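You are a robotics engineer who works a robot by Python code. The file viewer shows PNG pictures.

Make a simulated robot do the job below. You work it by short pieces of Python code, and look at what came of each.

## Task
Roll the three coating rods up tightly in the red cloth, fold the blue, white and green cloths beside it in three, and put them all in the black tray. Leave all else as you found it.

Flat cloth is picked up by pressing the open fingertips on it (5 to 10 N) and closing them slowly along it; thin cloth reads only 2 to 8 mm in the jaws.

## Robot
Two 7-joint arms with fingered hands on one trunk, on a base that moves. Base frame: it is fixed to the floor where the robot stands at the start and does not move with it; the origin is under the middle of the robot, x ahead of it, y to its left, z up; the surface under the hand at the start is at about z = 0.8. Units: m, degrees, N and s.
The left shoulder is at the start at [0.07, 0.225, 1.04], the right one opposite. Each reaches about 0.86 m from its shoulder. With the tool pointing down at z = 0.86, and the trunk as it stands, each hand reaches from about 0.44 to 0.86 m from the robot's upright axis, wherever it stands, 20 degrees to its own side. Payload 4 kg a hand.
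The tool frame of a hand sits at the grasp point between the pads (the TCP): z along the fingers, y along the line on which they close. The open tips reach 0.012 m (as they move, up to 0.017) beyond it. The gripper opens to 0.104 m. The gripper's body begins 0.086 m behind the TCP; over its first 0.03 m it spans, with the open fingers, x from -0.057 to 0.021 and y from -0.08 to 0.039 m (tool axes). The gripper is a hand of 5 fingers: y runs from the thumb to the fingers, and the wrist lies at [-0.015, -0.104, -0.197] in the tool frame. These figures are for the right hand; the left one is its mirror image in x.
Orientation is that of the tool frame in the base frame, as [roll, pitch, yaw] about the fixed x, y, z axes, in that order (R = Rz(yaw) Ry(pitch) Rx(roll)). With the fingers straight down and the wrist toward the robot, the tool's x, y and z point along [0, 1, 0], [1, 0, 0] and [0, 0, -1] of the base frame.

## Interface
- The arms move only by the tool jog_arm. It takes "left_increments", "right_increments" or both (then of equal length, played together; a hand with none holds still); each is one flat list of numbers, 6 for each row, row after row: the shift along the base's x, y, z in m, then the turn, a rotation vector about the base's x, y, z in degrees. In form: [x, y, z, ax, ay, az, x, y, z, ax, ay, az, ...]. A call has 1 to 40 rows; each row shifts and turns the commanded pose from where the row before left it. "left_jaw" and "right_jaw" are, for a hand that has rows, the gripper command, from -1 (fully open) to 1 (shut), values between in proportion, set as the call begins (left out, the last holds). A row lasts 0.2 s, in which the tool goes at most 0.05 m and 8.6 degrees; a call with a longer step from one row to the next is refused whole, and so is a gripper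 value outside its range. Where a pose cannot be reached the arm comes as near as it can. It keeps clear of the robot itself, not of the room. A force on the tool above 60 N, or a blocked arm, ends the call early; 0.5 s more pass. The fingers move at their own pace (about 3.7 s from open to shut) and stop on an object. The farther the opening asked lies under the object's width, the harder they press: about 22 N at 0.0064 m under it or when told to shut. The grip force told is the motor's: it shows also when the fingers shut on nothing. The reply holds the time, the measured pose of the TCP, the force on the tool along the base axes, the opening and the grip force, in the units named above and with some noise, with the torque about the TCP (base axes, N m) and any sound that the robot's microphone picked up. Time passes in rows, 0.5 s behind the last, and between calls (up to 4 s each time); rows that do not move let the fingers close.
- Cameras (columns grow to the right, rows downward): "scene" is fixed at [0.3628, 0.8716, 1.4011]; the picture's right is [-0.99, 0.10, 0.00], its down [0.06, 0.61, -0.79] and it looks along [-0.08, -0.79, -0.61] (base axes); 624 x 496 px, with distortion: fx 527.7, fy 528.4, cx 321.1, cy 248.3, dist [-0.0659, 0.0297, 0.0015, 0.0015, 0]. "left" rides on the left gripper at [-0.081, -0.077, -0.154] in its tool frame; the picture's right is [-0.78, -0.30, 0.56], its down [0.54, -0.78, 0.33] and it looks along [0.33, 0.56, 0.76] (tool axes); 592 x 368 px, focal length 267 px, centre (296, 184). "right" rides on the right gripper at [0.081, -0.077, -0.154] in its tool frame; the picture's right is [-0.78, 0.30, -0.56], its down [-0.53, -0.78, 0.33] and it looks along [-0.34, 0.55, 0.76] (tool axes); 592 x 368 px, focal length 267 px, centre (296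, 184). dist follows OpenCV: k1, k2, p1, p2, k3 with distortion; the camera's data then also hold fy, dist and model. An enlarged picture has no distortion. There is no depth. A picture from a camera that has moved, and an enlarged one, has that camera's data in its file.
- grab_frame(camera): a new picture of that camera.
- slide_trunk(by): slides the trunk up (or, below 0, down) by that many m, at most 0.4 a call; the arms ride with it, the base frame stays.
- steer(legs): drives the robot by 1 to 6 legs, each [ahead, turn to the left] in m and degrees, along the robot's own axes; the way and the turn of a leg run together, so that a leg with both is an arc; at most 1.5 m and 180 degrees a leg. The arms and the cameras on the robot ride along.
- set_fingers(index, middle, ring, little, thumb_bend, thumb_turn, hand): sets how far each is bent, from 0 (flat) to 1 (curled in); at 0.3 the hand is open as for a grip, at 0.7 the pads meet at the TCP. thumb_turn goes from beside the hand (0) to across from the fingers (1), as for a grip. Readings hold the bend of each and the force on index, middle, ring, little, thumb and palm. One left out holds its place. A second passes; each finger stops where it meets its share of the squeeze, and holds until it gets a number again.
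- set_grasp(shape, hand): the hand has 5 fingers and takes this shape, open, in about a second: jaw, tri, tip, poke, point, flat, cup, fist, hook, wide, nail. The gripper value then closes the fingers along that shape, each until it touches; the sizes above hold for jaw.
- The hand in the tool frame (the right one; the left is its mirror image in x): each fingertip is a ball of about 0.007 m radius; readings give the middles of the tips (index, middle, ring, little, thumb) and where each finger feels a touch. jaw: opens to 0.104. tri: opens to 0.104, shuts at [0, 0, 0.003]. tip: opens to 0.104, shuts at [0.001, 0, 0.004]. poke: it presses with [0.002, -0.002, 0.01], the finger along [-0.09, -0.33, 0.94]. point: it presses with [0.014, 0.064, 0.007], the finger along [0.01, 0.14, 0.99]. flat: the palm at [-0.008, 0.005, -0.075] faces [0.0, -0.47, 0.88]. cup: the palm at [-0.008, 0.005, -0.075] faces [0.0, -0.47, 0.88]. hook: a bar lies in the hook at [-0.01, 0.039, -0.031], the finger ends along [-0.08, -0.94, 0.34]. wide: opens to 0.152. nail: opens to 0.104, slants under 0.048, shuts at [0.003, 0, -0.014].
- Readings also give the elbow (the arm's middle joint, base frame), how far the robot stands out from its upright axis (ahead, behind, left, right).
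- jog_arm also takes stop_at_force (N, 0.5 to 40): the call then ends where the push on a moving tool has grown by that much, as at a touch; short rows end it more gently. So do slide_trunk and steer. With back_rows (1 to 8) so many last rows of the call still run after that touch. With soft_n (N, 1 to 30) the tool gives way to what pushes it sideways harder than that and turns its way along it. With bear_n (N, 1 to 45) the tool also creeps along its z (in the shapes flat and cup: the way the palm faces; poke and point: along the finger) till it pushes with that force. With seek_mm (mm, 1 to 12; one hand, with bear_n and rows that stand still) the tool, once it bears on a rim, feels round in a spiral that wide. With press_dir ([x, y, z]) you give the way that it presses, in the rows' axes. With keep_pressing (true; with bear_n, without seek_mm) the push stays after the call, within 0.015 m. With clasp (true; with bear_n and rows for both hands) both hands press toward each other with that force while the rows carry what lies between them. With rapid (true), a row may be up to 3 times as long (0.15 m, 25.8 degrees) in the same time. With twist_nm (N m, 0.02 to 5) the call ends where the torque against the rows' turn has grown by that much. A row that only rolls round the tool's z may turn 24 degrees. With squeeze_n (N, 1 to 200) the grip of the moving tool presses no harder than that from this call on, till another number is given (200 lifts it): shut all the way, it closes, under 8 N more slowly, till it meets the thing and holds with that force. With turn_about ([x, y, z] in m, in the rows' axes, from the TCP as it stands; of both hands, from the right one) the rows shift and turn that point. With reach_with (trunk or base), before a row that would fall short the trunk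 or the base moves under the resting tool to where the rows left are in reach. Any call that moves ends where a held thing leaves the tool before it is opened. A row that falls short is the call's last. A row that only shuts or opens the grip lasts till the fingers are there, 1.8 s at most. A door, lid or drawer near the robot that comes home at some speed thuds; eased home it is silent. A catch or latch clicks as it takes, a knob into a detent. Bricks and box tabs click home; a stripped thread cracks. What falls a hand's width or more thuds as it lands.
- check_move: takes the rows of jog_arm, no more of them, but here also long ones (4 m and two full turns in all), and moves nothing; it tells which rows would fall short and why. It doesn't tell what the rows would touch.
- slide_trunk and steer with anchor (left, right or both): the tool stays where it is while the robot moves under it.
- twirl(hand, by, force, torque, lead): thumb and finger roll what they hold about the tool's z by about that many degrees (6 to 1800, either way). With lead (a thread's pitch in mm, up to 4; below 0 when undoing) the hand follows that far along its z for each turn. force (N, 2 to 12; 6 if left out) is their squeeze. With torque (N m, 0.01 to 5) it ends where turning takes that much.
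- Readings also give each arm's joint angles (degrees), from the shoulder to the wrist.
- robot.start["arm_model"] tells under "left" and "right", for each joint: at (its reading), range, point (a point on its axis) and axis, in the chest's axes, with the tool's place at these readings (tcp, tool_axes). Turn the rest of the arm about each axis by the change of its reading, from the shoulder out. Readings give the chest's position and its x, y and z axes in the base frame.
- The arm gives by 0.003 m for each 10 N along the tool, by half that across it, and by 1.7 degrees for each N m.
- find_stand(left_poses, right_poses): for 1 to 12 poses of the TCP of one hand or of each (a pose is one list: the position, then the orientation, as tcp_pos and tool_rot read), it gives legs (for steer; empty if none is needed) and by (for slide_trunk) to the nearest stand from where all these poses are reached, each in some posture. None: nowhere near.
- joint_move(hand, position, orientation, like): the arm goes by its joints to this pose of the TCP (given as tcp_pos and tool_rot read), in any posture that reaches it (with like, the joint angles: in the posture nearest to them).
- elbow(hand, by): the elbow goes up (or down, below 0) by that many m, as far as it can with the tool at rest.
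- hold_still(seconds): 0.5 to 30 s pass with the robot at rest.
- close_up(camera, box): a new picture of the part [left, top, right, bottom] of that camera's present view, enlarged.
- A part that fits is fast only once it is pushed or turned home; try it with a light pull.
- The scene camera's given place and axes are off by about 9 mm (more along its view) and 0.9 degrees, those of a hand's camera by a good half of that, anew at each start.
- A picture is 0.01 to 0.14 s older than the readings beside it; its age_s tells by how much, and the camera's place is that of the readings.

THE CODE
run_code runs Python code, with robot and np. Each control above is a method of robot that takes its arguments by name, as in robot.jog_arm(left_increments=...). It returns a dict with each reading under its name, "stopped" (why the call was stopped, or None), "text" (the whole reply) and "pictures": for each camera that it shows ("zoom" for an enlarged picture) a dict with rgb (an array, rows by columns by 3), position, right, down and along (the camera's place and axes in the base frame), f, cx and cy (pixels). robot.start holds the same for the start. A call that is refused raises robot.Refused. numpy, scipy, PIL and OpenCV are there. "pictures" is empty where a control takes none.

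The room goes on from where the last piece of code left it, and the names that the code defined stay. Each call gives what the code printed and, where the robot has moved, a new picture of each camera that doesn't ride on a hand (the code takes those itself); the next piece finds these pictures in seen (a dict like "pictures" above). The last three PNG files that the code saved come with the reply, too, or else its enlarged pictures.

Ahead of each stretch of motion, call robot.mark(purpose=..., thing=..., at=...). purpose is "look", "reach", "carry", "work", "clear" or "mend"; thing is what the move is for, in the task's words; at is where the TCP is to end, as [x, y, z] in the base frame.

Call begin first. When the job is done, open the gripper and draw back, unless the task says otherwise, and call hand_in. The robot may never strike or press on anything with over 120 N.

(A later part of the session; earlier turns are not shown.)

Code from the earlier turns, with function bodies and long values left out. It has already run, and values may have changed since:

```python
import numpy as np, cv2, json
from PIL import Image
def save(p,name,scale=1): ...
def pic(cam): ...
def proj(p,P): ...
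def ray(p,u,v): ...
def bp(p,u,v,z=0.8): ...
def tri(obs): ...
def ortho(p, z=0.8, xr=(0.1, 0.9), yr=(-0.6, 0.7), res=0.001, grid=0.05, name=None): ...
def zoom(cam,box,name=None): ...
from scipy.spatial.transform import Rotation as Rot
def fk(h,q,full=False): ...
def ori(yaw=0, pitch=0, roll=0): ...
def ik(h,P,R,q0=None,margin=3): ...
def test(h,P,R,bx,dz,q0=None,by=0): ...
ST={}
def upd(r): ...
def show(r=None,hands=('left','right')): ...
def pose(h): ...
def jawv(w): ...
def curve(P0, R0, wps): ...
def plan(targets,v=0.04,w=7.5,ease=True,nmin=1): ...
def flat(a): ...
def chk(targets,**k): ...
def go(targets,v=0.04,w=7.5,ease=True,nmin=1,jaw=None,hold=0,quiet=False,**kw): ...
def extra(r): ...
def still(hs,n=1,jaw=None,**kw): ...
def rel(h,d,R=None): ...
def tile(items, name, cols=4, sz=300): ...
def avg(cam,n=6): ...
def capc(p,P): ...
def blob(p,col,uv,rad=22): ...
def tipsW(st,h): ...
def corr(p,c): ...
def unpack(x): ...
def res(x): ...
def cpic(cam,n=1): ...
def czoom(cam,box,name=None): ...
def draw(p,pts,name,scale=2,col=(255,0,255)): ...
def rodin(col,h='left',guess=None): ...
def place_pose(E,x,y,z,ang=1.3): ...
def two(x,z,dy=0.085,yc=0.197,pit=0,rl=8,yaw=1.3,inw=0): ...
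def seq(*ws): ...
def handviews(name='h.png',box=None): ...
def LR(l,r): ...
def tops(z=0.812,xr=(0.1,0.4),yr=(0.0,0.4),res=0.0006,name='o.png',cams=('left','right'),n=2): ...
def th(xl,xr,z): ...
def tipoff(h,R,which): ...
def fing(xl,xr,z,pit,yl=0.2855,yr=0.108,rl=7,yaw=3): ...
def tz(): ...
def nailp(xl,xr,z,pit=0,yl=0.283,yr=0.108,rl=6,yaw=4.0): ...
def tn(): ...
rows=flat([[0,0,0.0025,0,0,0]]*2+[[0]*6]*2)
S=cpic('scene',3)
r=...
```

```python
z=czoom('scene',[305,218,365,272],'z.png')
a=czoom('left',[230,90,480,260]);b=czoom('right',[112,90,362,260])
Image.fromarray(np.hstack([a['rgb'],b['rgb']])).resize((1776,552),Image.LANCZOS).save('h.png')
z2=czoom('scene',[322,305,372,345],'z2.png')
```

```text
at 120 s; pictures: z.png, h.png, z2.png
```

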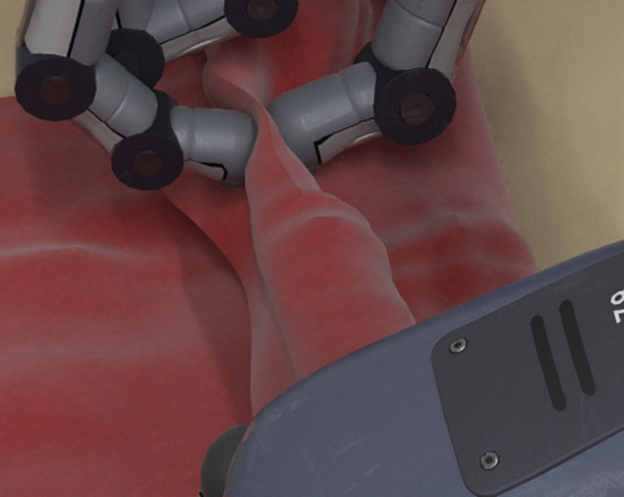

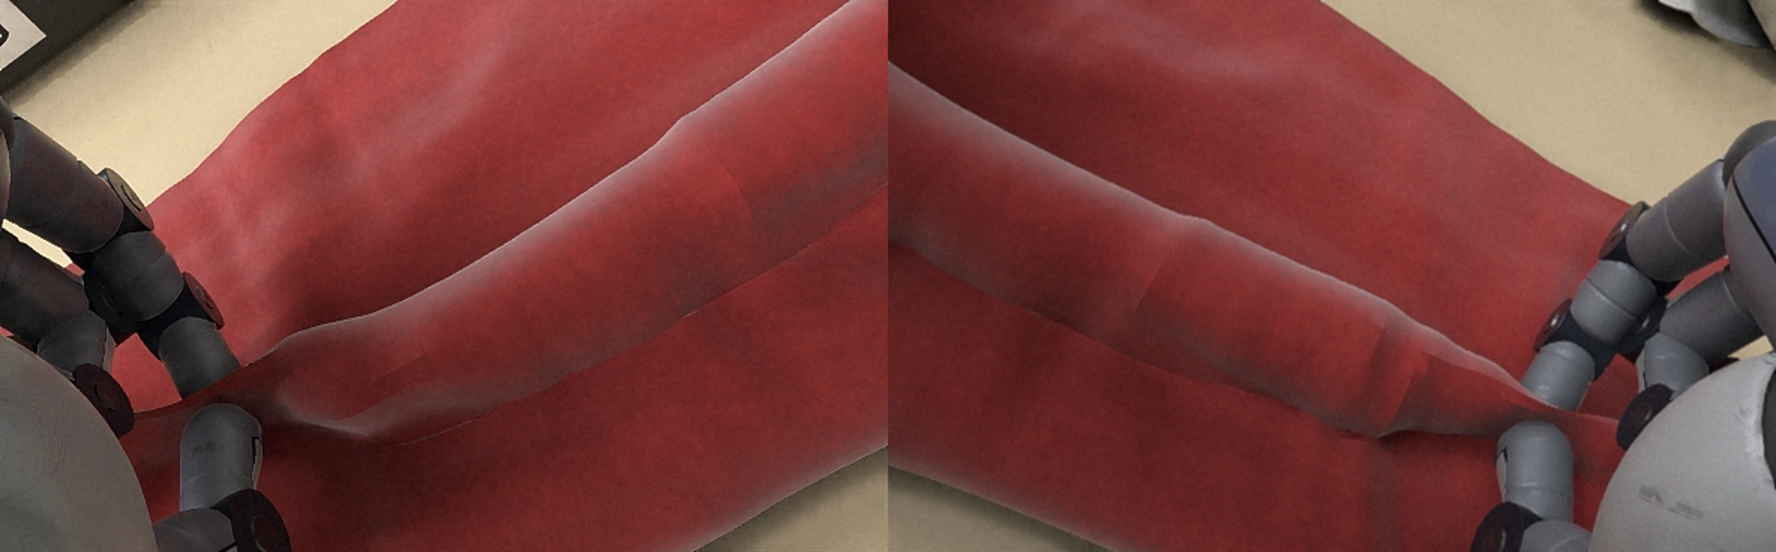

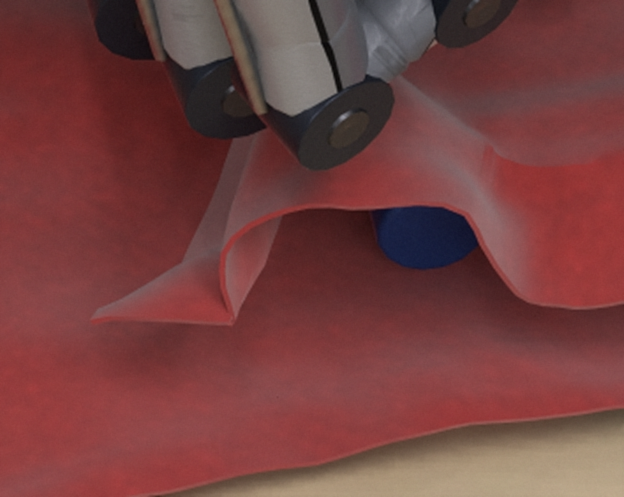

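```python
r=go(seq(nailp(0.267,0.272,0.837,yaw=2),nailp(0.277,0.281,0.835,yaw=2),nailp(0.272,0.276,0.828,yaw=2),nailp(0.262,0.266,0.8265,yaw=2)),v=0.006);tn()
z=czoom('scene',[290,205,410,355],'z0.png')
robot.mark(purpose='clear',thing='flap of the red cloth',at=[0.25,0.283,0.845])
r=go(seq(nailp(0.258,0.262,0.829,yaw=2)),v=0.002,ease=False,hold=2,jaw={'left':jawv(0.026),'right':jawv(0.026)})
r=go(seq(LR(([0.245,0.283,0.848],ori(2,-5,-6)),([0.249,0.108,0.848],ori(2,-5,6)))),v=0.015,ease=False)
for h in('left','right'): r=upd(robot.set_grasp(shape='jaw',hand=h))
L,Rr=tops(0.808,xr=(0.15,0.33),yr=(0.03,0.36),res=0.0004)
z=czoom('scene',[290,205,410,355],'z.png')
```

```text
t 122.4 stopped None base [-0.2505, -0.008, 16.0] chest z 1.2099
  left [0.2617, 0.2841, 0.8127] [-179.8, 5.9, 91.9] F [0.2, 0.5, 0.5] w 0.0007 g 8.7 ff [0.1, 0.1, 0.1, 0.0, 0.0, 0.0] q [53.7, 42.1, -76.1, 96.5, 38.8, -51.3, 50.8]
  right [0.2651, 0.1071, 0.8122] [179.8, -5.9, 92.3] F [1.0, -0.5, -0.1] w 0.0004 g 8.8 ff [0.0, 0.0, 0.0, 0.0, 0.1, 0.0] q [82.3, 18.1, -118.3, 100.6, -144.7, 70.3, -59.3]
   left idx [0.2679 0.2818 0.8271] th [0.2529 0.2821 0.8289] gap 0.0151
   right idx [0.2699 0.1096 0.8266] th [0.2557 0.1086 0.8285] gap 0.0143
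t 123.5 stopped None base [-0.2505, -0.008, 16.0] chest z 1.2099
  left [0.2582, 0.2836, 0.8145] [-179.7, 5.9, 91.9] F [0.2, 1.0, 1.4] w 0.0266 g 0.0 ff [0.0, 0.1, 0.1, 0.1, 0.1, 0.0] q [53.5, 42.6, -76.0, 97.5, 38.6, -51.8, 51.2]
  right [0.2622, 0.1073, 0.8148] [-179.8, -5.9, 91.8] F [1.4, -0.5, -0.9] w 0.0257 g 0.0 ff [0.0, 0.0, 0.0, 0.0, 0.0, 0.0] q [82.5, 18.1, -117.9, 101.1, -143.9, 70.9, -59.1]
t 124.9 stopped None base [-0.2505, -0.008, 16.0] chest z 1.2099
  left [0.2448, 0.2835, 0.848] [174.7, 6.1, 92.3] F [1.0, 0.0, -0.2] w 0.0268 g 0.1 ff [0.0, 0.1, 0.1, 0.1, 0.1, 0.0] q [51.6, 47.3, -73.3, 106.9, 31.8, -53.0, 57.0]
  right [0.2495, 0.1076, 0.8483] [174.9, -6.4, 91.9] F [0.5, 0.1, -1.1] w 0.0257 g 0.0 ff [0.0, 0.0, 0.0, 0.0, 0.0, 0.1] q [84.9, 17.9, -117.6, 108.2, -147.3, 78.9, -54.4]
at 129 s; pictures: scene, z0.png, o.png, z.png
```

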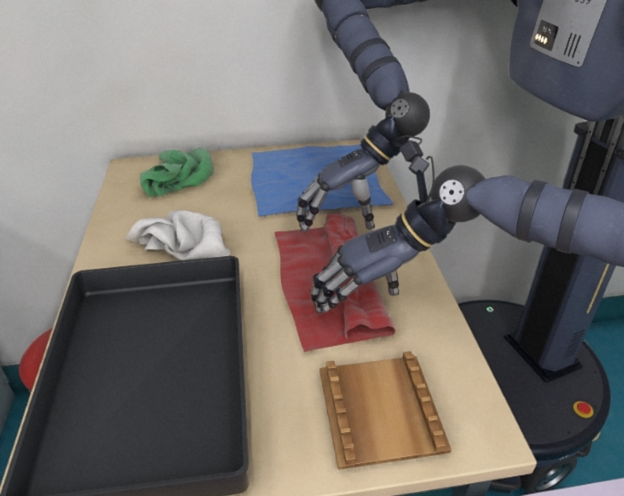

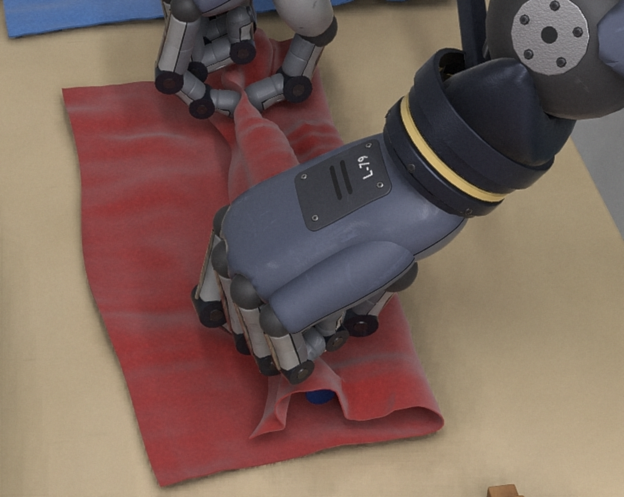

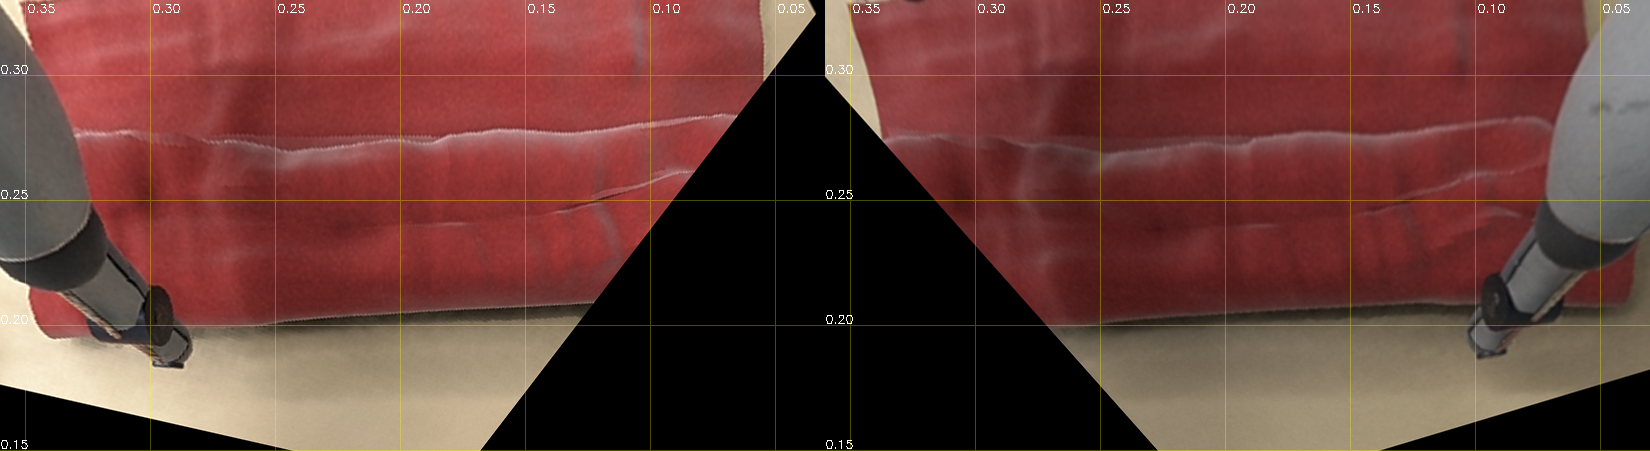

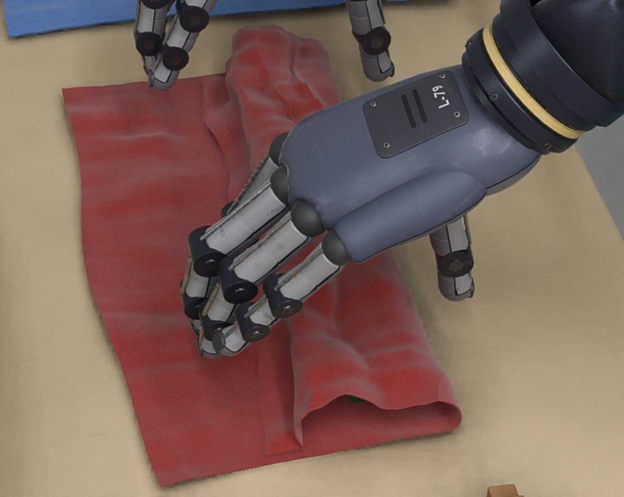

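```python
z=czoom('scene',[330,295,405,350],'z.png');z2=czoom('scene',[312,208,372,262],'z2.png')
L,Rr=handviews()
S=cpic('scene',3)
print(bp(S,344.5,340,0.802).round(4),bp(S,336,342,0.802).round(4))
```

```text
[0.2678 0.3366 0.802 ] [0.2809 0.3391 0.802 ]
at 134 s; pictures: z.png, z2.png, h.png
```

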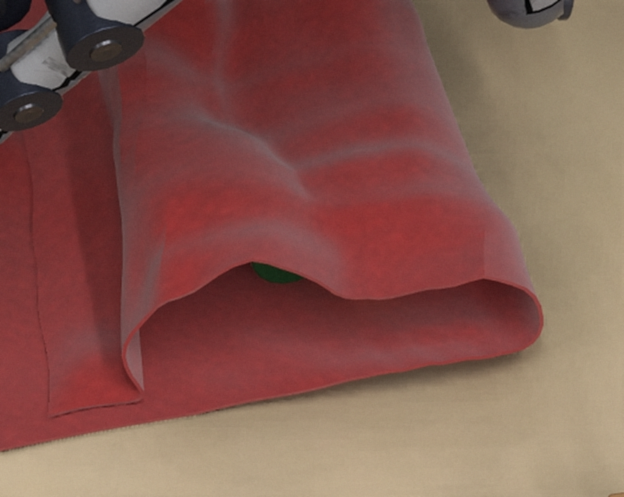

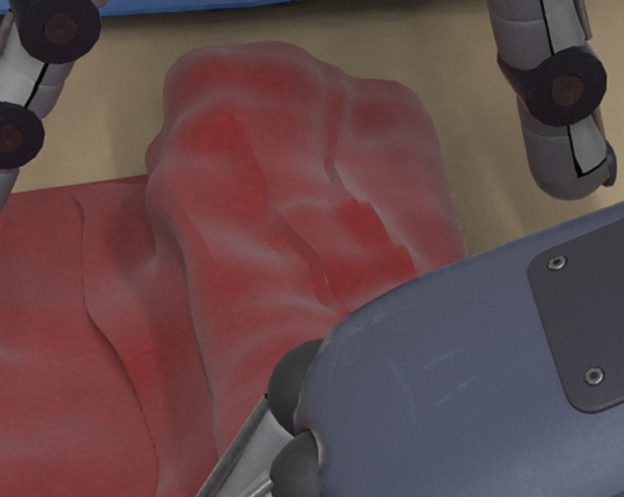

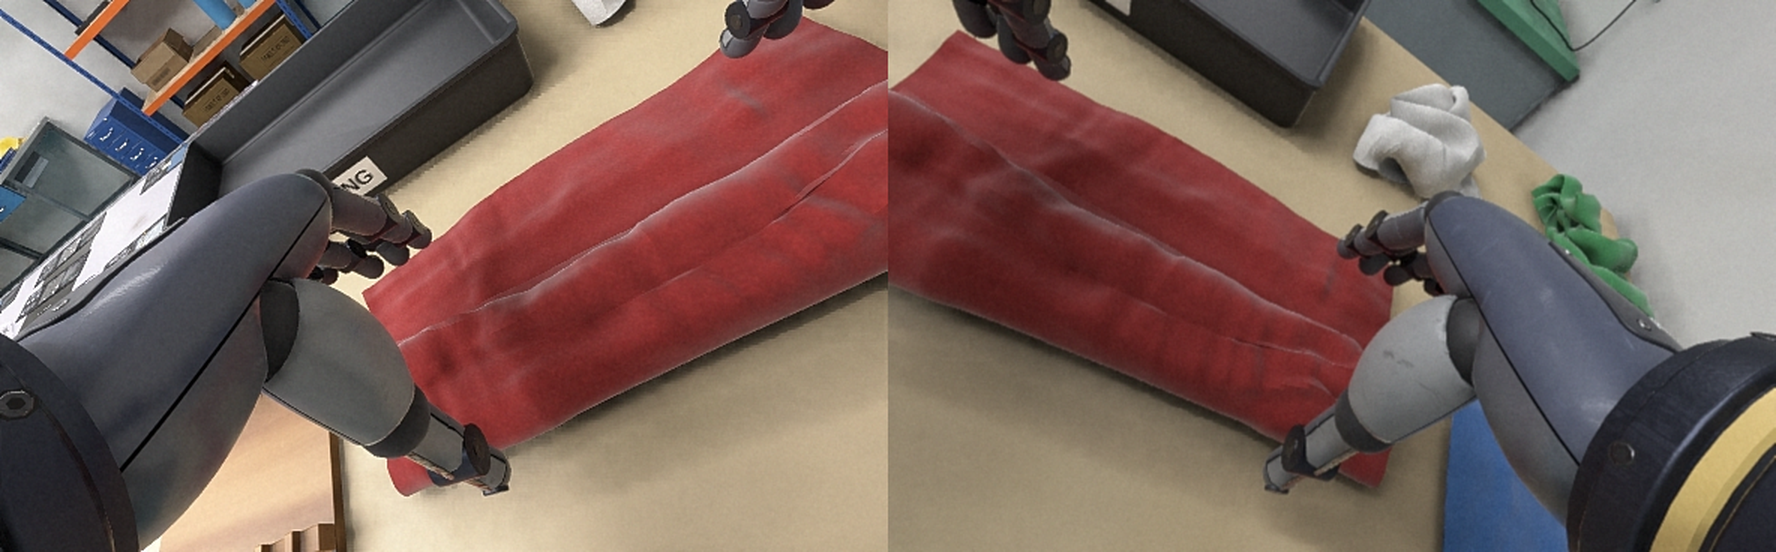

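```python
print('crease',bp(z,143,398,0.803).round(4),'hem',bp(z,50,415,0.803).round(4),bp(z,25,150,0.803).round(4),'R hem',bp(z2,78,197,0.803).round(4),bp(z2,88,310,0.803).round(4),bp(z2,157,470,0.803).round(4))
robot.mark(purpose='work',thing='rods in the red cloth',at=[0.17,0.284,0.817])
k=dict(yl=0.283,yr=0.109,rl=6)
r=go(seq(fing(0.288,0.290,0.828,2,yaw=2,**k),fing(0.286,0.288,0.8135,3,yaw=2,**k),fing(0.278,0.281,0.812,3,yaw=2,**k),fing(0.250,0.258,0.812,3,yaw=4,**k),fing(0.226,0.239,0.812,3,yaw=5,**k)),v=[0.014,0.007,0.005,0.007,0.007]);tz()
L,Rr=tops(0.808,xr=(0.10,0.30),yr=(0.03,0.36),res=0.0004)
z=czoom('scene',[300,205,440,355],'z.png');z2=czoom('scene',[345,290,425,352],'z2.png')
```

```text
crease [0.2641 0.3392 0.803 ] hem [0.2812 0.3412 0.803 ] [0.2768 0.2749 0.803 ] R hem [0.2792 0.0557 0.803 ] [0.2814 0.0942 0.803 ] [0.2737 0.146  0.803 ]
t 137.3 stopped None base [-0.2505, -0.008, 16.0] chest z 1.2104
  left [0.1682, 0.2831, 0.8192] [-177.4, 5.9, 94.6] F [0.8, 0.1, 1.1] w 0.0959 g 0.0 ff [0.0, 0.0, 0.0, 0.0, 0.1, 0.0] q [47.6, 53.1, -75.7, 115.4, 32.5, -57.6, 60.9]
  right [0.1849, 0.1093, 0.8182] [-177.3, -5.8, 94.9] F [1.5, -0.5, -0.1] w 0.097 g 0.1 ff [0.0, 0.0, 0.0, 0.0, 0.1, 0.1] q [81.2, 16.5, -118.0, 111.6, -145.0, 77.9, -54.3]
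   left x [0.2274 0.2267 0.2257 0.1097] z [0.8138 0.8113 0.8125 0.8197] gap 0.1173
   right x [0.2418 0.244  0.2465 0.1254] z [0.8133 0.81   0.8115 0.8202] gap 0.1175
at 140 s; pictures: scene, o.png, z.png, z2.png
```

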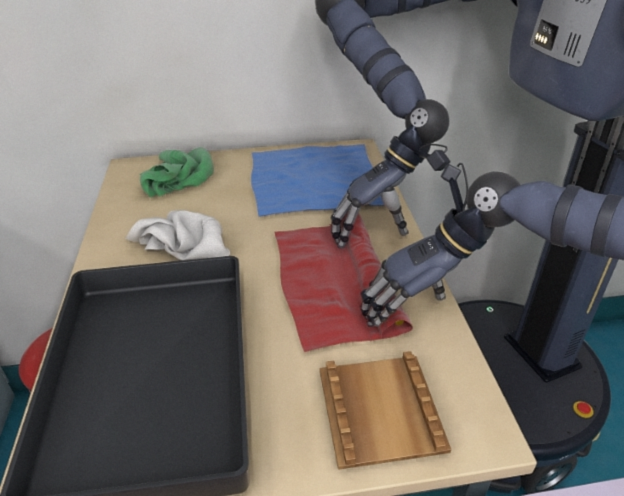

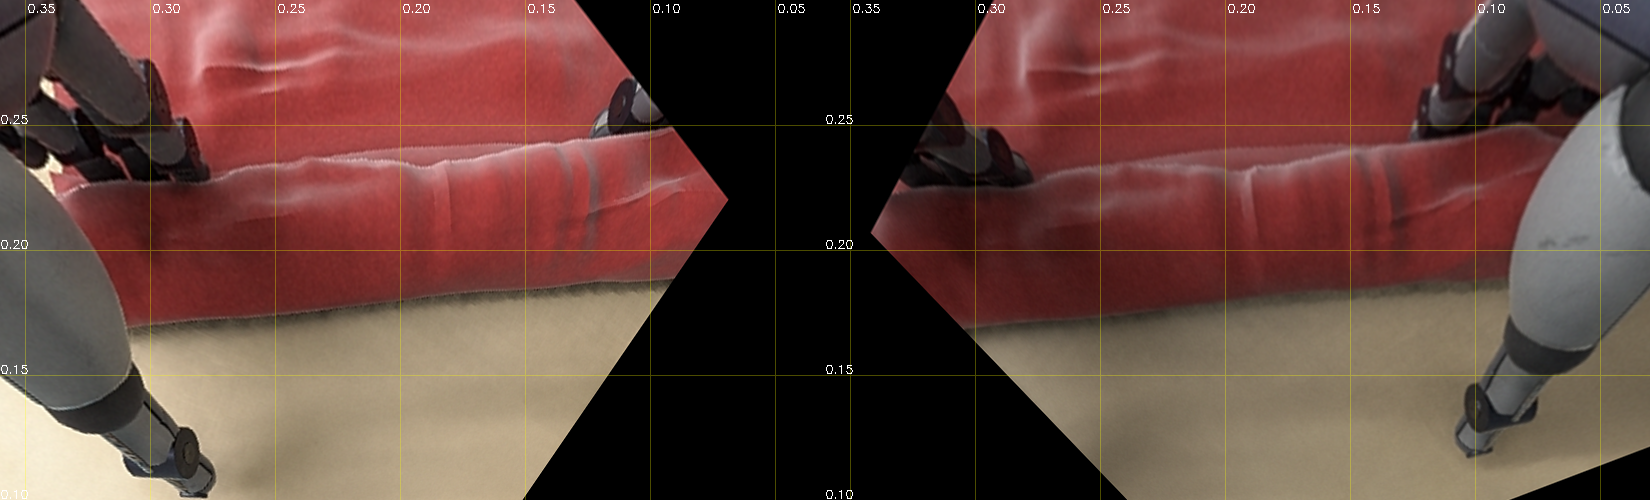

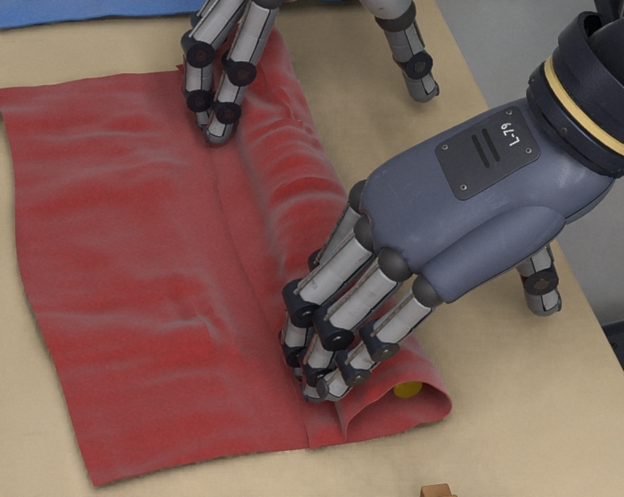

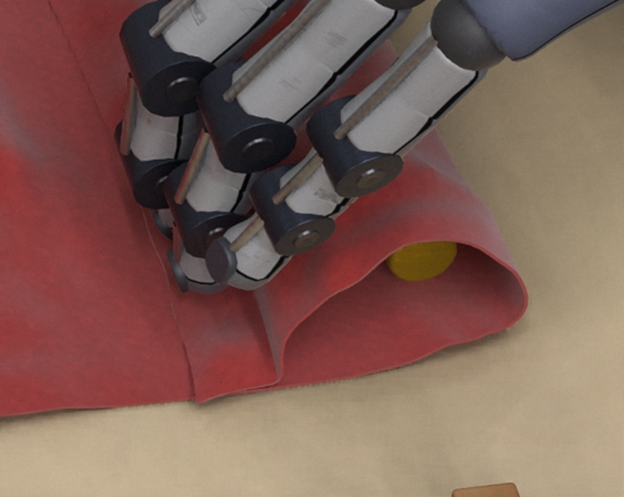

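```python
r=go(seq(fing(0.213,0.228,0.812,3,yaw=5,**k)),v=0.004);tz()
L,Rr=tops(0.808,xr=(0.10,0.30),yr=(0.03,0.36),res=0.0004)
z=czoom('scene',[300,205,440,355],'z.png');z2=czoom('scene',[355,290,435,352],'z2.png')
```

```text
t 143.6 stopped None base [-0.2505, -0.008, 16.0] chest z 1.2104
  left [0.1547, 0.2832, 0.8189] [-176.9, 5.8, 95.0] F [1.6, 0.7, 0.4] w 0.0959 g 0.0 ff [0.0, 0.0, 0.0, 0.0, 0.0, 0.1] q [46.5, 54.6, -75.6, 117.7, 31.6, -58.4, 62.2]
  right [0.1697, 0.1091, 0.8194] [-176.9, -5.9, 95.4] F [2.0, -0.4, 0.5] w 0.097 g 0.0 ff [0.0, 0.0, 0.0, 0.0, 0.1, 0.1] q [80.9, 15.9, -118.0, 113.5, -145.2, 79.4, -53.1]
   left x [0.2138 0.213  0.2119 0.0963] z [0.813  0.8105 0.8117 0.8199] gap 0.1171
   right x [0.2276 0.2309 0.2315 0.1102] z [0.8137 0.811  0.8122 0.8218] gap 0.119
at 146 s; pictures: scene, o.png, z.png, z2.png
```

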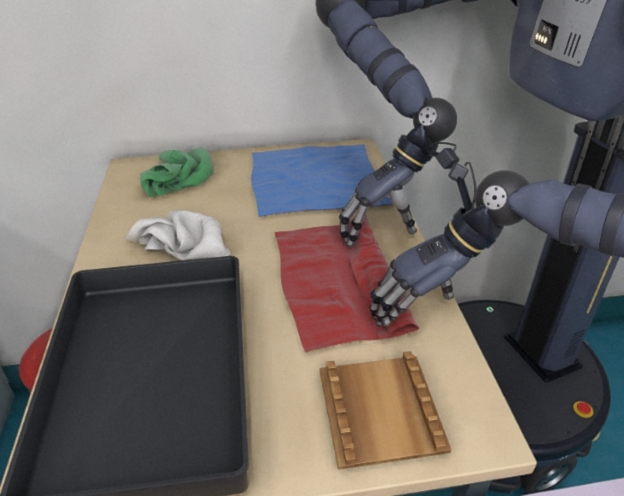

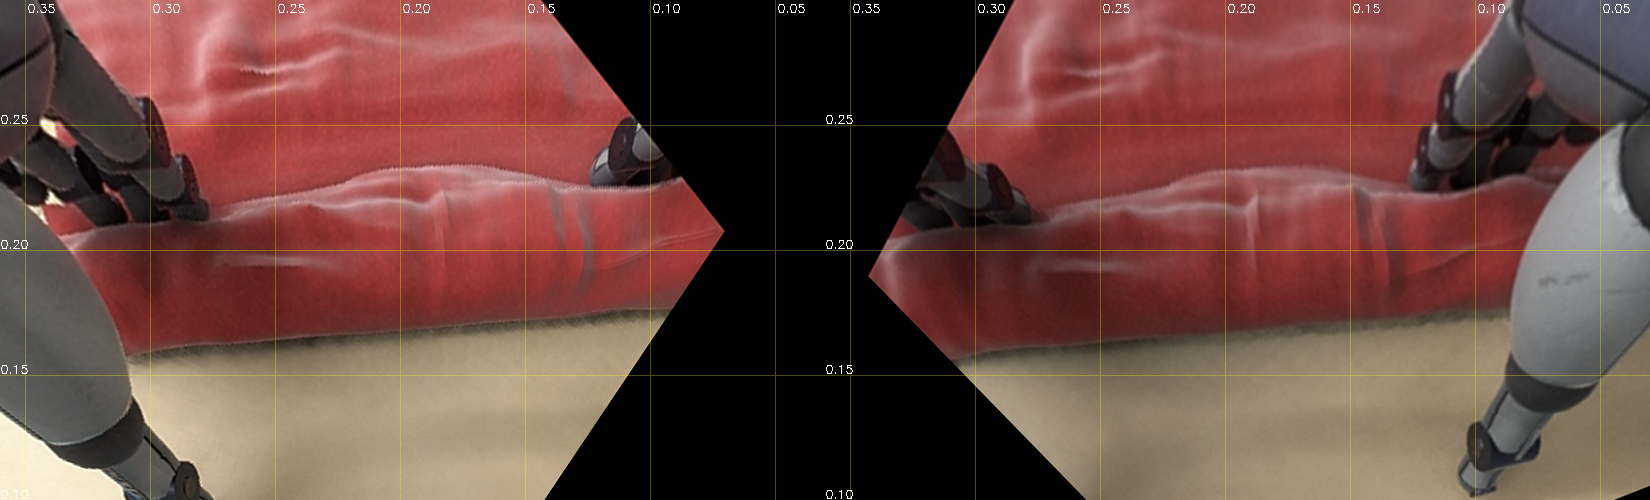

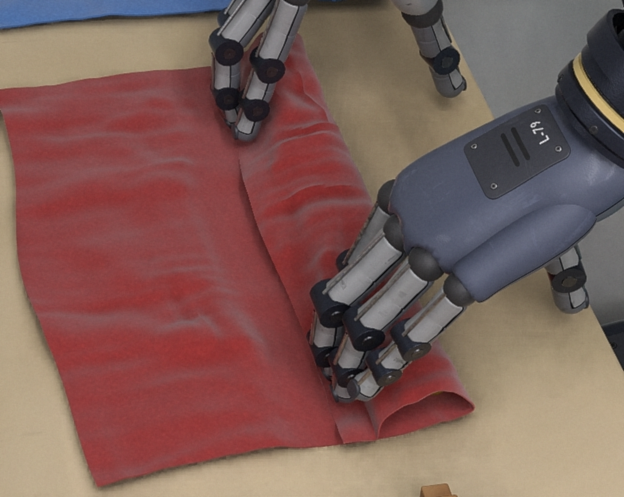

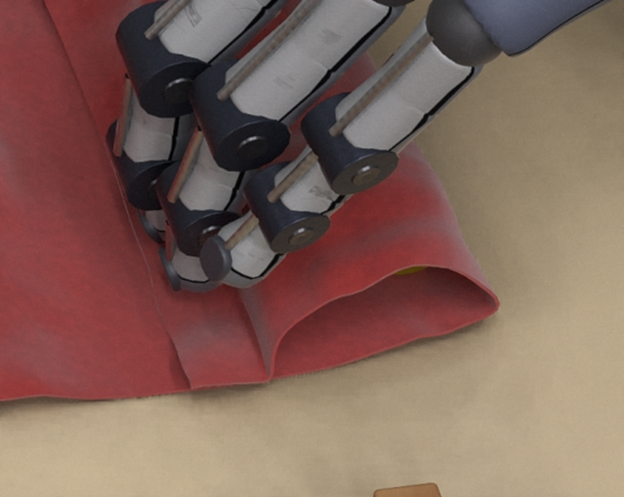

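```python
print('L crease',bp(z2,268,378,0.803).round(4),'hem',bp(z2,190,388,0.803).round(4))
robot.mark(purpose='reach',thing='hem of the red cloth',at=[0.185,0.322,0.835])
r=go(seq(LR(rel('left',[0.005,0,0.008]),rel('right',[0.005,0,0.008])),LR(([0.178,0.318,0.85],ori(18,2,-4)),([0.196,0.072,0.85],ori(-8,2,4)))),v=[0.008,0.018],w=6)
for h in('left','right'): r=upd(robot.set_grasp(shape='tip',hand=h))
r=still(['left','right'],1,jaw={'left':jawv(0.05),'right':jawv(0.05)})
print(ST['left_fingertips'],ST['right_fingertips'])
L,Rr=tops(0.804,xr=(0.13,0.28),yr=(0.02,0.37),res=0.0004)
z=czoom('scene',[330,205,395,262],'z.png');z2=czoom('scene',[355,290,435,352],'z2.png')
```

```text
L crease [0.2006 0.3411 0.803 ] hem [0.216  0.3418 0.803 ]
t 147.9 stopped None base [-0.2505, -0.008, 16.0] chest z 1.2098
  left [0.1771, 0.3176, 0.85] [-177.6, 4.4, 108.3] F [0.9, -0.6, 0.5] w 0.0959 g 0.2 ff [0.0, 0.1, 0.0, 0.0, 0.1, 0.0] q [50.2, 54.1, -73.0, 117.3, 31.8, -68.2, 71.4]
  right [0.1951, 0.0712, 0.8504] [-178.1, -4.2, 82.2] F [-0.1, 2.0, 0.2] w 0.1019 g 0.0 ff [0.0, 0.0, 0.0, 0.0, 0.0, 0.0] q [83.6, 19.9, -114.8, 116.4, -138.7, 88.4, -47.3]
t 151.6 stopped None base [-0.2505, -0.008, 16.0] chest z 1.2098
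  left [0.1772, 0.3172, 0.85] [-177.6, 4.4, 108.2] F [0.9, -0.6, 0.6] w 0.0499 g 0.1 ff [0.0, 0.0, 0.0, 0.1, 0.0, 0.1] q [50.2, 54.1, -73.0, 117.3, 31.7, -68.2, 71.3]
  right [0.1952, 0.0715, 0.8501] [-178.1, -4.1, 82.2] F [0.0, 2.1, 0.1] w 0.0473 g 0.2 ff [0.0, 0.1, 0.0, 0.1, 0.0, 0.0] q [83.6, 19.8, -114.8, 116.3, -138.6, 88.3, -47.4]
[[0.0001, 0.0322, 0.0037], [0.0087, -0.0046, -0.0469], [0.0249, -0.0073, -0.0554], [0.0357, -0.0095, -0.0619], [0.0001, -0.0328, 0.0026]] [[-0.0003, 0.031, 0.0039], [-0.0092, -0.0034, -0.048], [-0.0251, -0.0066, -0.0551], [-0.0367, -0.008, -0.0618], [0.0001, -0.0311, 0.0024]]
at 152 s; pictures: scene, o.png, z.png, z2.png
```

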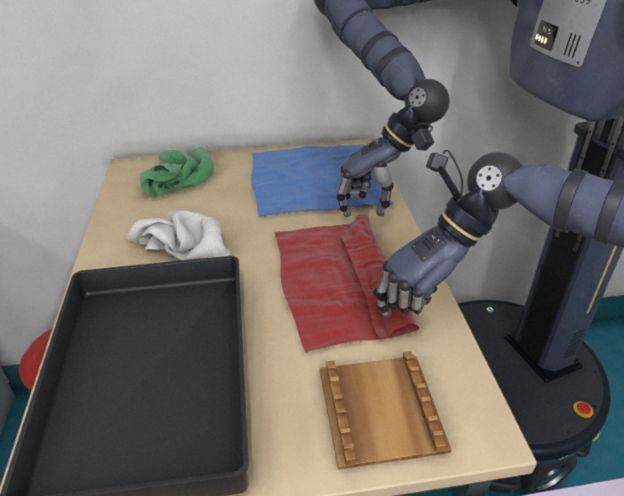

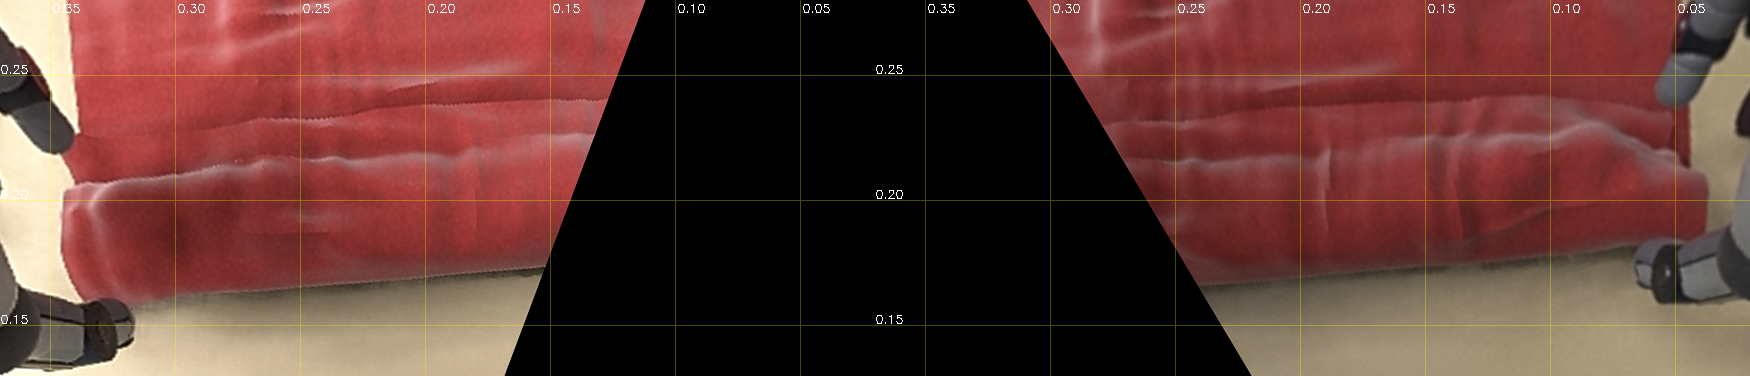

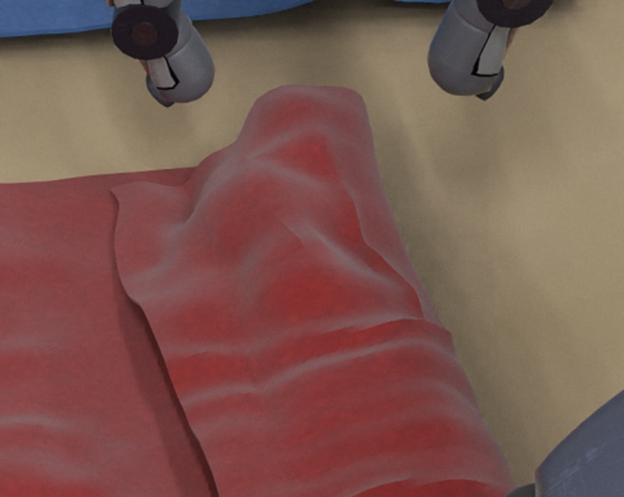

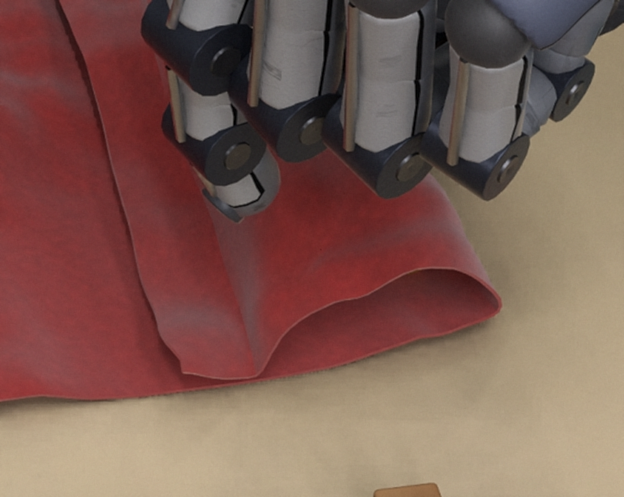

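```python
def pinpose(h,A,T,rl=6):
    A=np.array(A,float);T=np.array(T,float);d=A-T;D=np.linalg.norm(d);y=d/D
    z=np.array([0,0,-1.]);z=z-(z@y)*y;z/=np.linalg.norm(z);x=np.cross(y,z)
    R=Rot.from_rotvec(y*np.radians(rl*(-1 if h=='left' else 1))).as_matrix()@np.c_[x,y,z]
    return ((A+T)/2-R@np.array([0,0,0.0032]),R),D-0.015
AN={'left':np.array([0.214,0.329,0.809]),'right':np.array([0.228,0.063,0.809])}
R0c={'left':np.array([0.1695,0.304,0.8093]),'right':np.array([0.187,0.089,0.8093])}
def thumbT(h,dl,th0=15):
    a=np.radians(th0)+dl/0.0075
    if a<np.pi/2: o=np.array([dl-0.0155*np.cos(a),0,0.0152*np.sin(a)])
    else: o=np.array([dl+(a-np.pi/2)*0.0075,0,0.0152])
    return R0c[h]+o
def gam(dl,dz=0,back=0):
    o={};w={}
    for h in AN: o[h],w[h]=pinpose(h,AN[h]+[0,0,dz],thumbT(h,dl)+[-back,0,dz])
    return o,w
for dl in(0,0.004,0.008,0.012,0.017): o,w=gam(dl);print(dl,[(thumbT(h,dl).round(4),round(w[h],4),Rot.from_matrix(o[h][1]).as_euler('xyz',degrees=True).round(0)) for h in AN])
chk(seq(gam(0,0.015,0.004)[0],*[gam(d)[0] for d in(0,0.004,0.008,0.012,0.017)]))
```

```text
0 [(array([0.1545, 0.304 , 0.8132]), np.float64(0.0497), array([-176.,    6.,  113.])), (array([0.172 , 0.089 , 0.8132]), np.float64(0.0469), array([-176.,   -6.,   65.]))]
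0.004 [(array([0.1626, 0.304 , 0.8202]), np.float64(0.0432), array([-169.,    6.,  117.])), (array([0.1801, 0.089 , 0.8202]), np.float64(0.0406), array([-168.,   -6.,   60.]))]
0.008 [(array([0.1738, 0.304 , 0.8241]), np.float64(0.0347), array([-162.,    6.,  124.])), (array([0.1913, 0.089 , 0.8241]), np.float64(0.0324), array([-161.,   -6.,   53.]))]
0.012 [(array([0.1837, 0.304 , 0.8245]), np.float64(0.0272), array([-158.,    6.,  132.])), (array([0.2012, 0.089 , 0.8245]), np.float64(0.0254), array([-157.,   -6.,   44.]))]
0.017 [(array([0.1937, 0.304 , 0.8245]), np.float64(0.0207), array([-154.,    5.,  144.])), (array([0.2112, 0.089 , 0.8245]), np.float64(0.0196), array([-153.,   -5.,   30.]))]
10 rows: every row is in reach
left fingertips at the last pose, as now bent (base frame): [[0.222, 0.339, 0.802], [0.204, 0.339, 0.863], [0.191, 0.35, 0.871], [0.183, 0.358, 0.876], [0.185, 0.294, 0.831]]
right fingertips at the last pose, as now bent (base frame): [[0.235, 0.053, 0.802], [0.218, 0.052, 0.863], [0.204, 0.044, 0.869], [0.194, 0.036, 0.875], [0.205, 0.099, 0.831]]
at 152 s; pictures: scene
```

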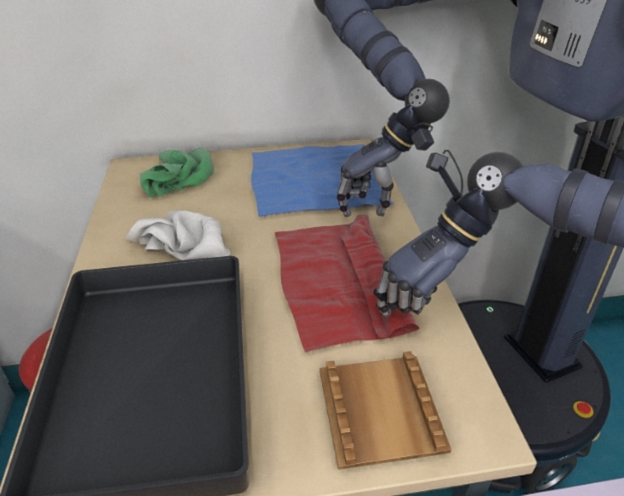

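```python
def step(p0,p1,n,w=None,hold=0,**kw):
    a={}
    for h in p1:
        dP=(p1[h][0]-p0[h][0])/n;dR=np.degrees(Rot.from_matrix(p1[h][1]@p0[h][1].T).as_rotvec())/n
        a[h+'_increments']=flat([np.r_[dP,dR]]*n+[np.zeros(6)]*hold)
        if w: a[h+'_jaw']=jawv(w[h])
    r=upd(robot.jog_arm(**a,**kw));extra(r);return r
AN['left'][2]=AN['right'][2]=0.808
o0,w0=gam(0,0.012,0.004);o1,w1=gam(0,0,0.002)
robot.mark(purpose='work',thing='rods in the red cloth',at=list(gam(0.017)[0]['left'][0]))
r=go(seq(o0,o1),v=[0.012,0.004],w=5,jaw={h:jawv(w1[h]) for h in w1});tn()
z=czoom('scene',[355,285,435,352],'z0.png')
cur=o1
for dl in(0.002,0.005):
    o,w=gam(dl);r=step(cur,o,2,w);cur=o;show();tn()
L,Rr=handviews();z=czoom('scene',[355,285,435,352],'z.png')
```

```text
t 153.5 stopped None base [-0.2505, -0.008, 16.0] chest z 1.2099
  left [0.1834, 0.3171, 0.816] [-176.1, 5.9, 112.6] F [0.2, 0.7, 5.1] w 0.0509 g 0.0 ff [0.0, 0.0, 0.1, 0.0, 0.1, 0.0] q [46.8, 51.2, -72.9, 112.0, 29.3, -66.3, 74.9]
  right [0.1996, 0.0762, 0.8156] [-175.4, -6.2, 64.9] F [-0.2, -0.5, 5.2] w 0.0488 g 0.0 ff [0.0, 0.0, 0.0, 0.1, 0.0, 0.1] q [76.9, 16.8, -112.1, 107.8, -136.0, 91.9, -35.8]
   left idx [0.2136 0.329  0.8093] th [0.153  0.3045 0.8156] gap 0.0656
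   right idx [0.2275 0.0636 0.8092] th [0.1696 0.09   0.8153] gap 0.0639
t 154.4 stopped None base [-0.2505, -0.008, 16.0] chest z 1.2098
  left [0.1863, 0.3165, 0.8177] [-172.1, 5.8, 114.7] F [0.8, -0.4, 4.7] w 0.0466 g 0.1 ff [0.0, 0.0, 0.1, 0.1, 0.1, 0.0] q [48.5, 49.7, -72.2, 109.6, 34.8, -69.0, 73.4]
  right [0.202, 0.0758, 0.8173] [-171.2, -5.8, 62.4] F [-0.7, -0.4, 3.3] w 0.0439 g 0.1 ff [0.0, 0.1, 0.1, 0.1, 0.1, 0.1] q [76.9, 18.6, -109.9, 107.0, -132.6, 89.6, -37.2]
   left idx [0.2134 0.3276 0.8096] th [0.1575 0.3028 0.8197] gap 0.0619
   right idx [0.2264 0.0643 0.8099] th [0.1753 0.0895 0.8185] gap 0.0576
t 155.3 stopped None base [-0.2505, -0.008, 16.0] chest z 1.2098
  left [0.1906, 0.3176, 0.8198] [-166.8, 5.8, 118.4] F [-0.1, 1.7, 4.3] w 0.0407 g 0.1 ff [0.0, 0.0, 0.1, 0.0, 0.0, 0.0] q [50.3, 47.7, -71.0, 105.9, 41.4, -72.2, 72.3]
  right [0.2054, 0.0761, 0.8187] [-165.3, -5.7, 58.5] F [-0.4, -0.6, 2.1] w 0.0308 g 3.1 ff [0.1, 0.0, 0.1, 0.0, 0.3, 0.1] q [76.4, 21.2, -107.0, 105.6, -128.0, 86.3, -38.7]
   left idx [0.2124 0.3288 0.8097] th [0.1651 0.3038 0.8235] gap 0.0553
   right idx [0.2202 0.0681 0.8126] th [0.1907 0.0864 0.821 ] gap 0.0357
at 156 s; pictures: scene, z0.png, h.png, z.png
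```

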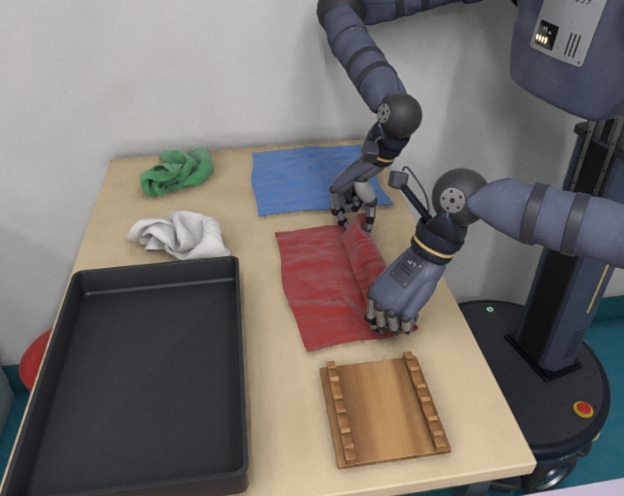

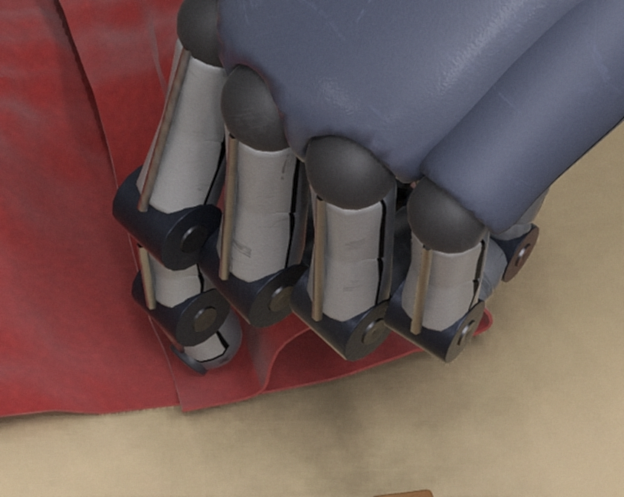

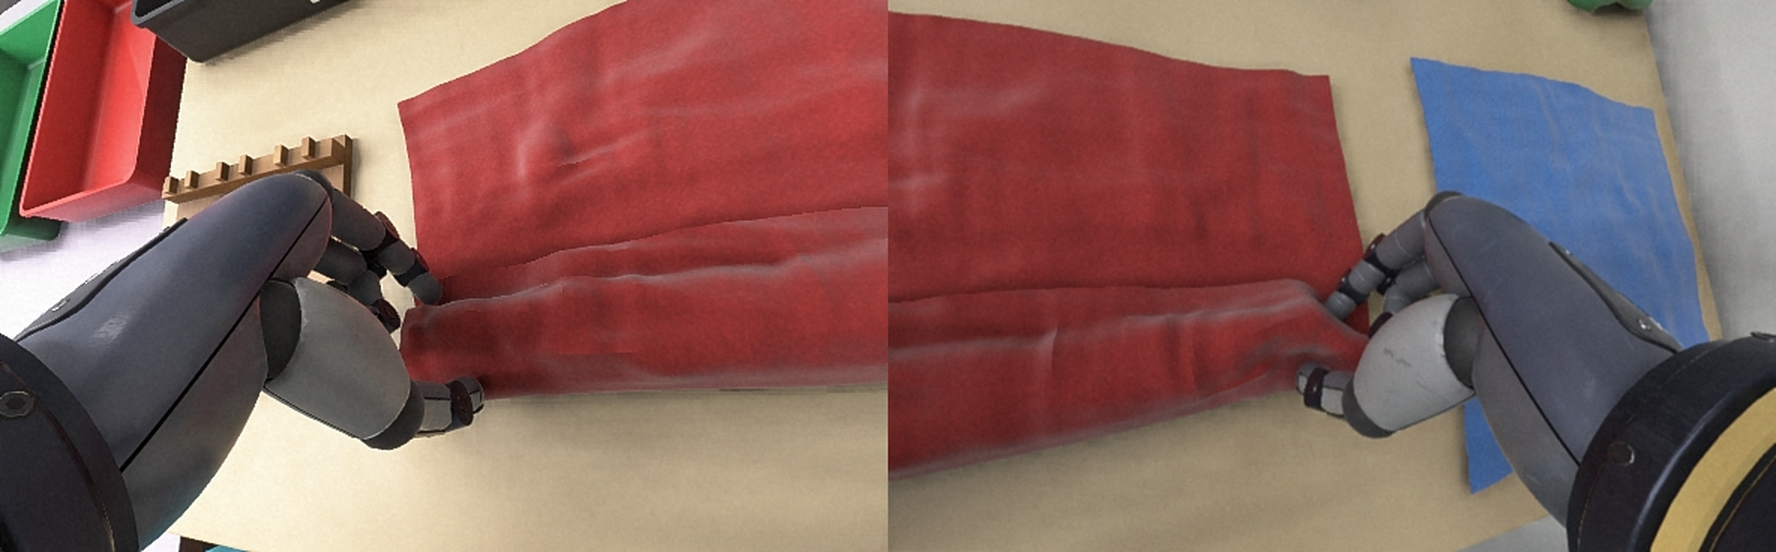

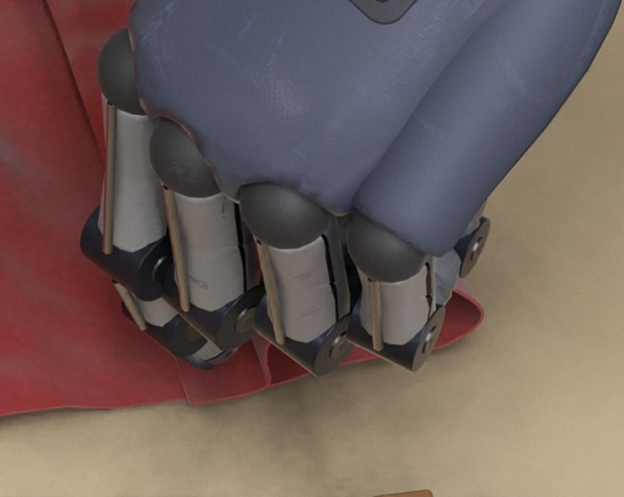

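```python
r=upd(robot.hold_still(seconds=0.5));show();tn();print(ST['left_bend'],ST['right_bend'],ST['right_fingertips'])
L,Rr=tops(0.806,xr=(0.13,0.28),yr=(0.02,0.37),res=0.0004)
z=czoom('scene',[325,205,390,262],'z.png');b=czoom('right',[150,150,350,300],'z2.png')
```

```text
t 156.5 stopped None base [-0.2505, -0.008, 16.0] chest z 1.2098
  left [0.1908, 0.3168, 0.82] [-166.7, 5.8, 118.4] F [-0.8, 0.8, 4.3] w 0.0412 g 0.0 ff [0.0, 0.0, 0.0, 0.1, 0.0, 0.0] q [50.3, 47.6, -71.0, 105.9, 41.5, -72.3, 72.3]
  right [0.2063, 0.0752, 0.8187] [-165.4, -5.7, 58.5] F [0.4, -0.6, 0.7] w 0.0254 g 0.4 ff [0.1, 0.0, 0.1, 0.1, 0.2, 0.0] q [76.4, 21.3, -107.0, 105.6, -128.1, 86.3, -38.8]
   left idx [0.214  0.3283 0.8096] th [0.1653 0.303  0.8238] gap 0.0567
   right idx [0.2219 0.0671 0.8099] th [0.1887 0.0851 0.8204] gap 0.0391
[0.54, 0.93, 0.95, 0.96, 0.54, 1.0] [0.6, 0.94, 0.96, 0.97, 0.6, 1.0] [[0.0003, 0.0192, 0.0042], [-0.0083, -0.0047, -0.0491], [-0.0249, -0.0074, -0.0568], [-0.0375, -0.0081, -0.0634], [-0.0006, -0.0199, 0.0034]]
at 157 s; pictures: scene, o.png, z.png, z2.png
```

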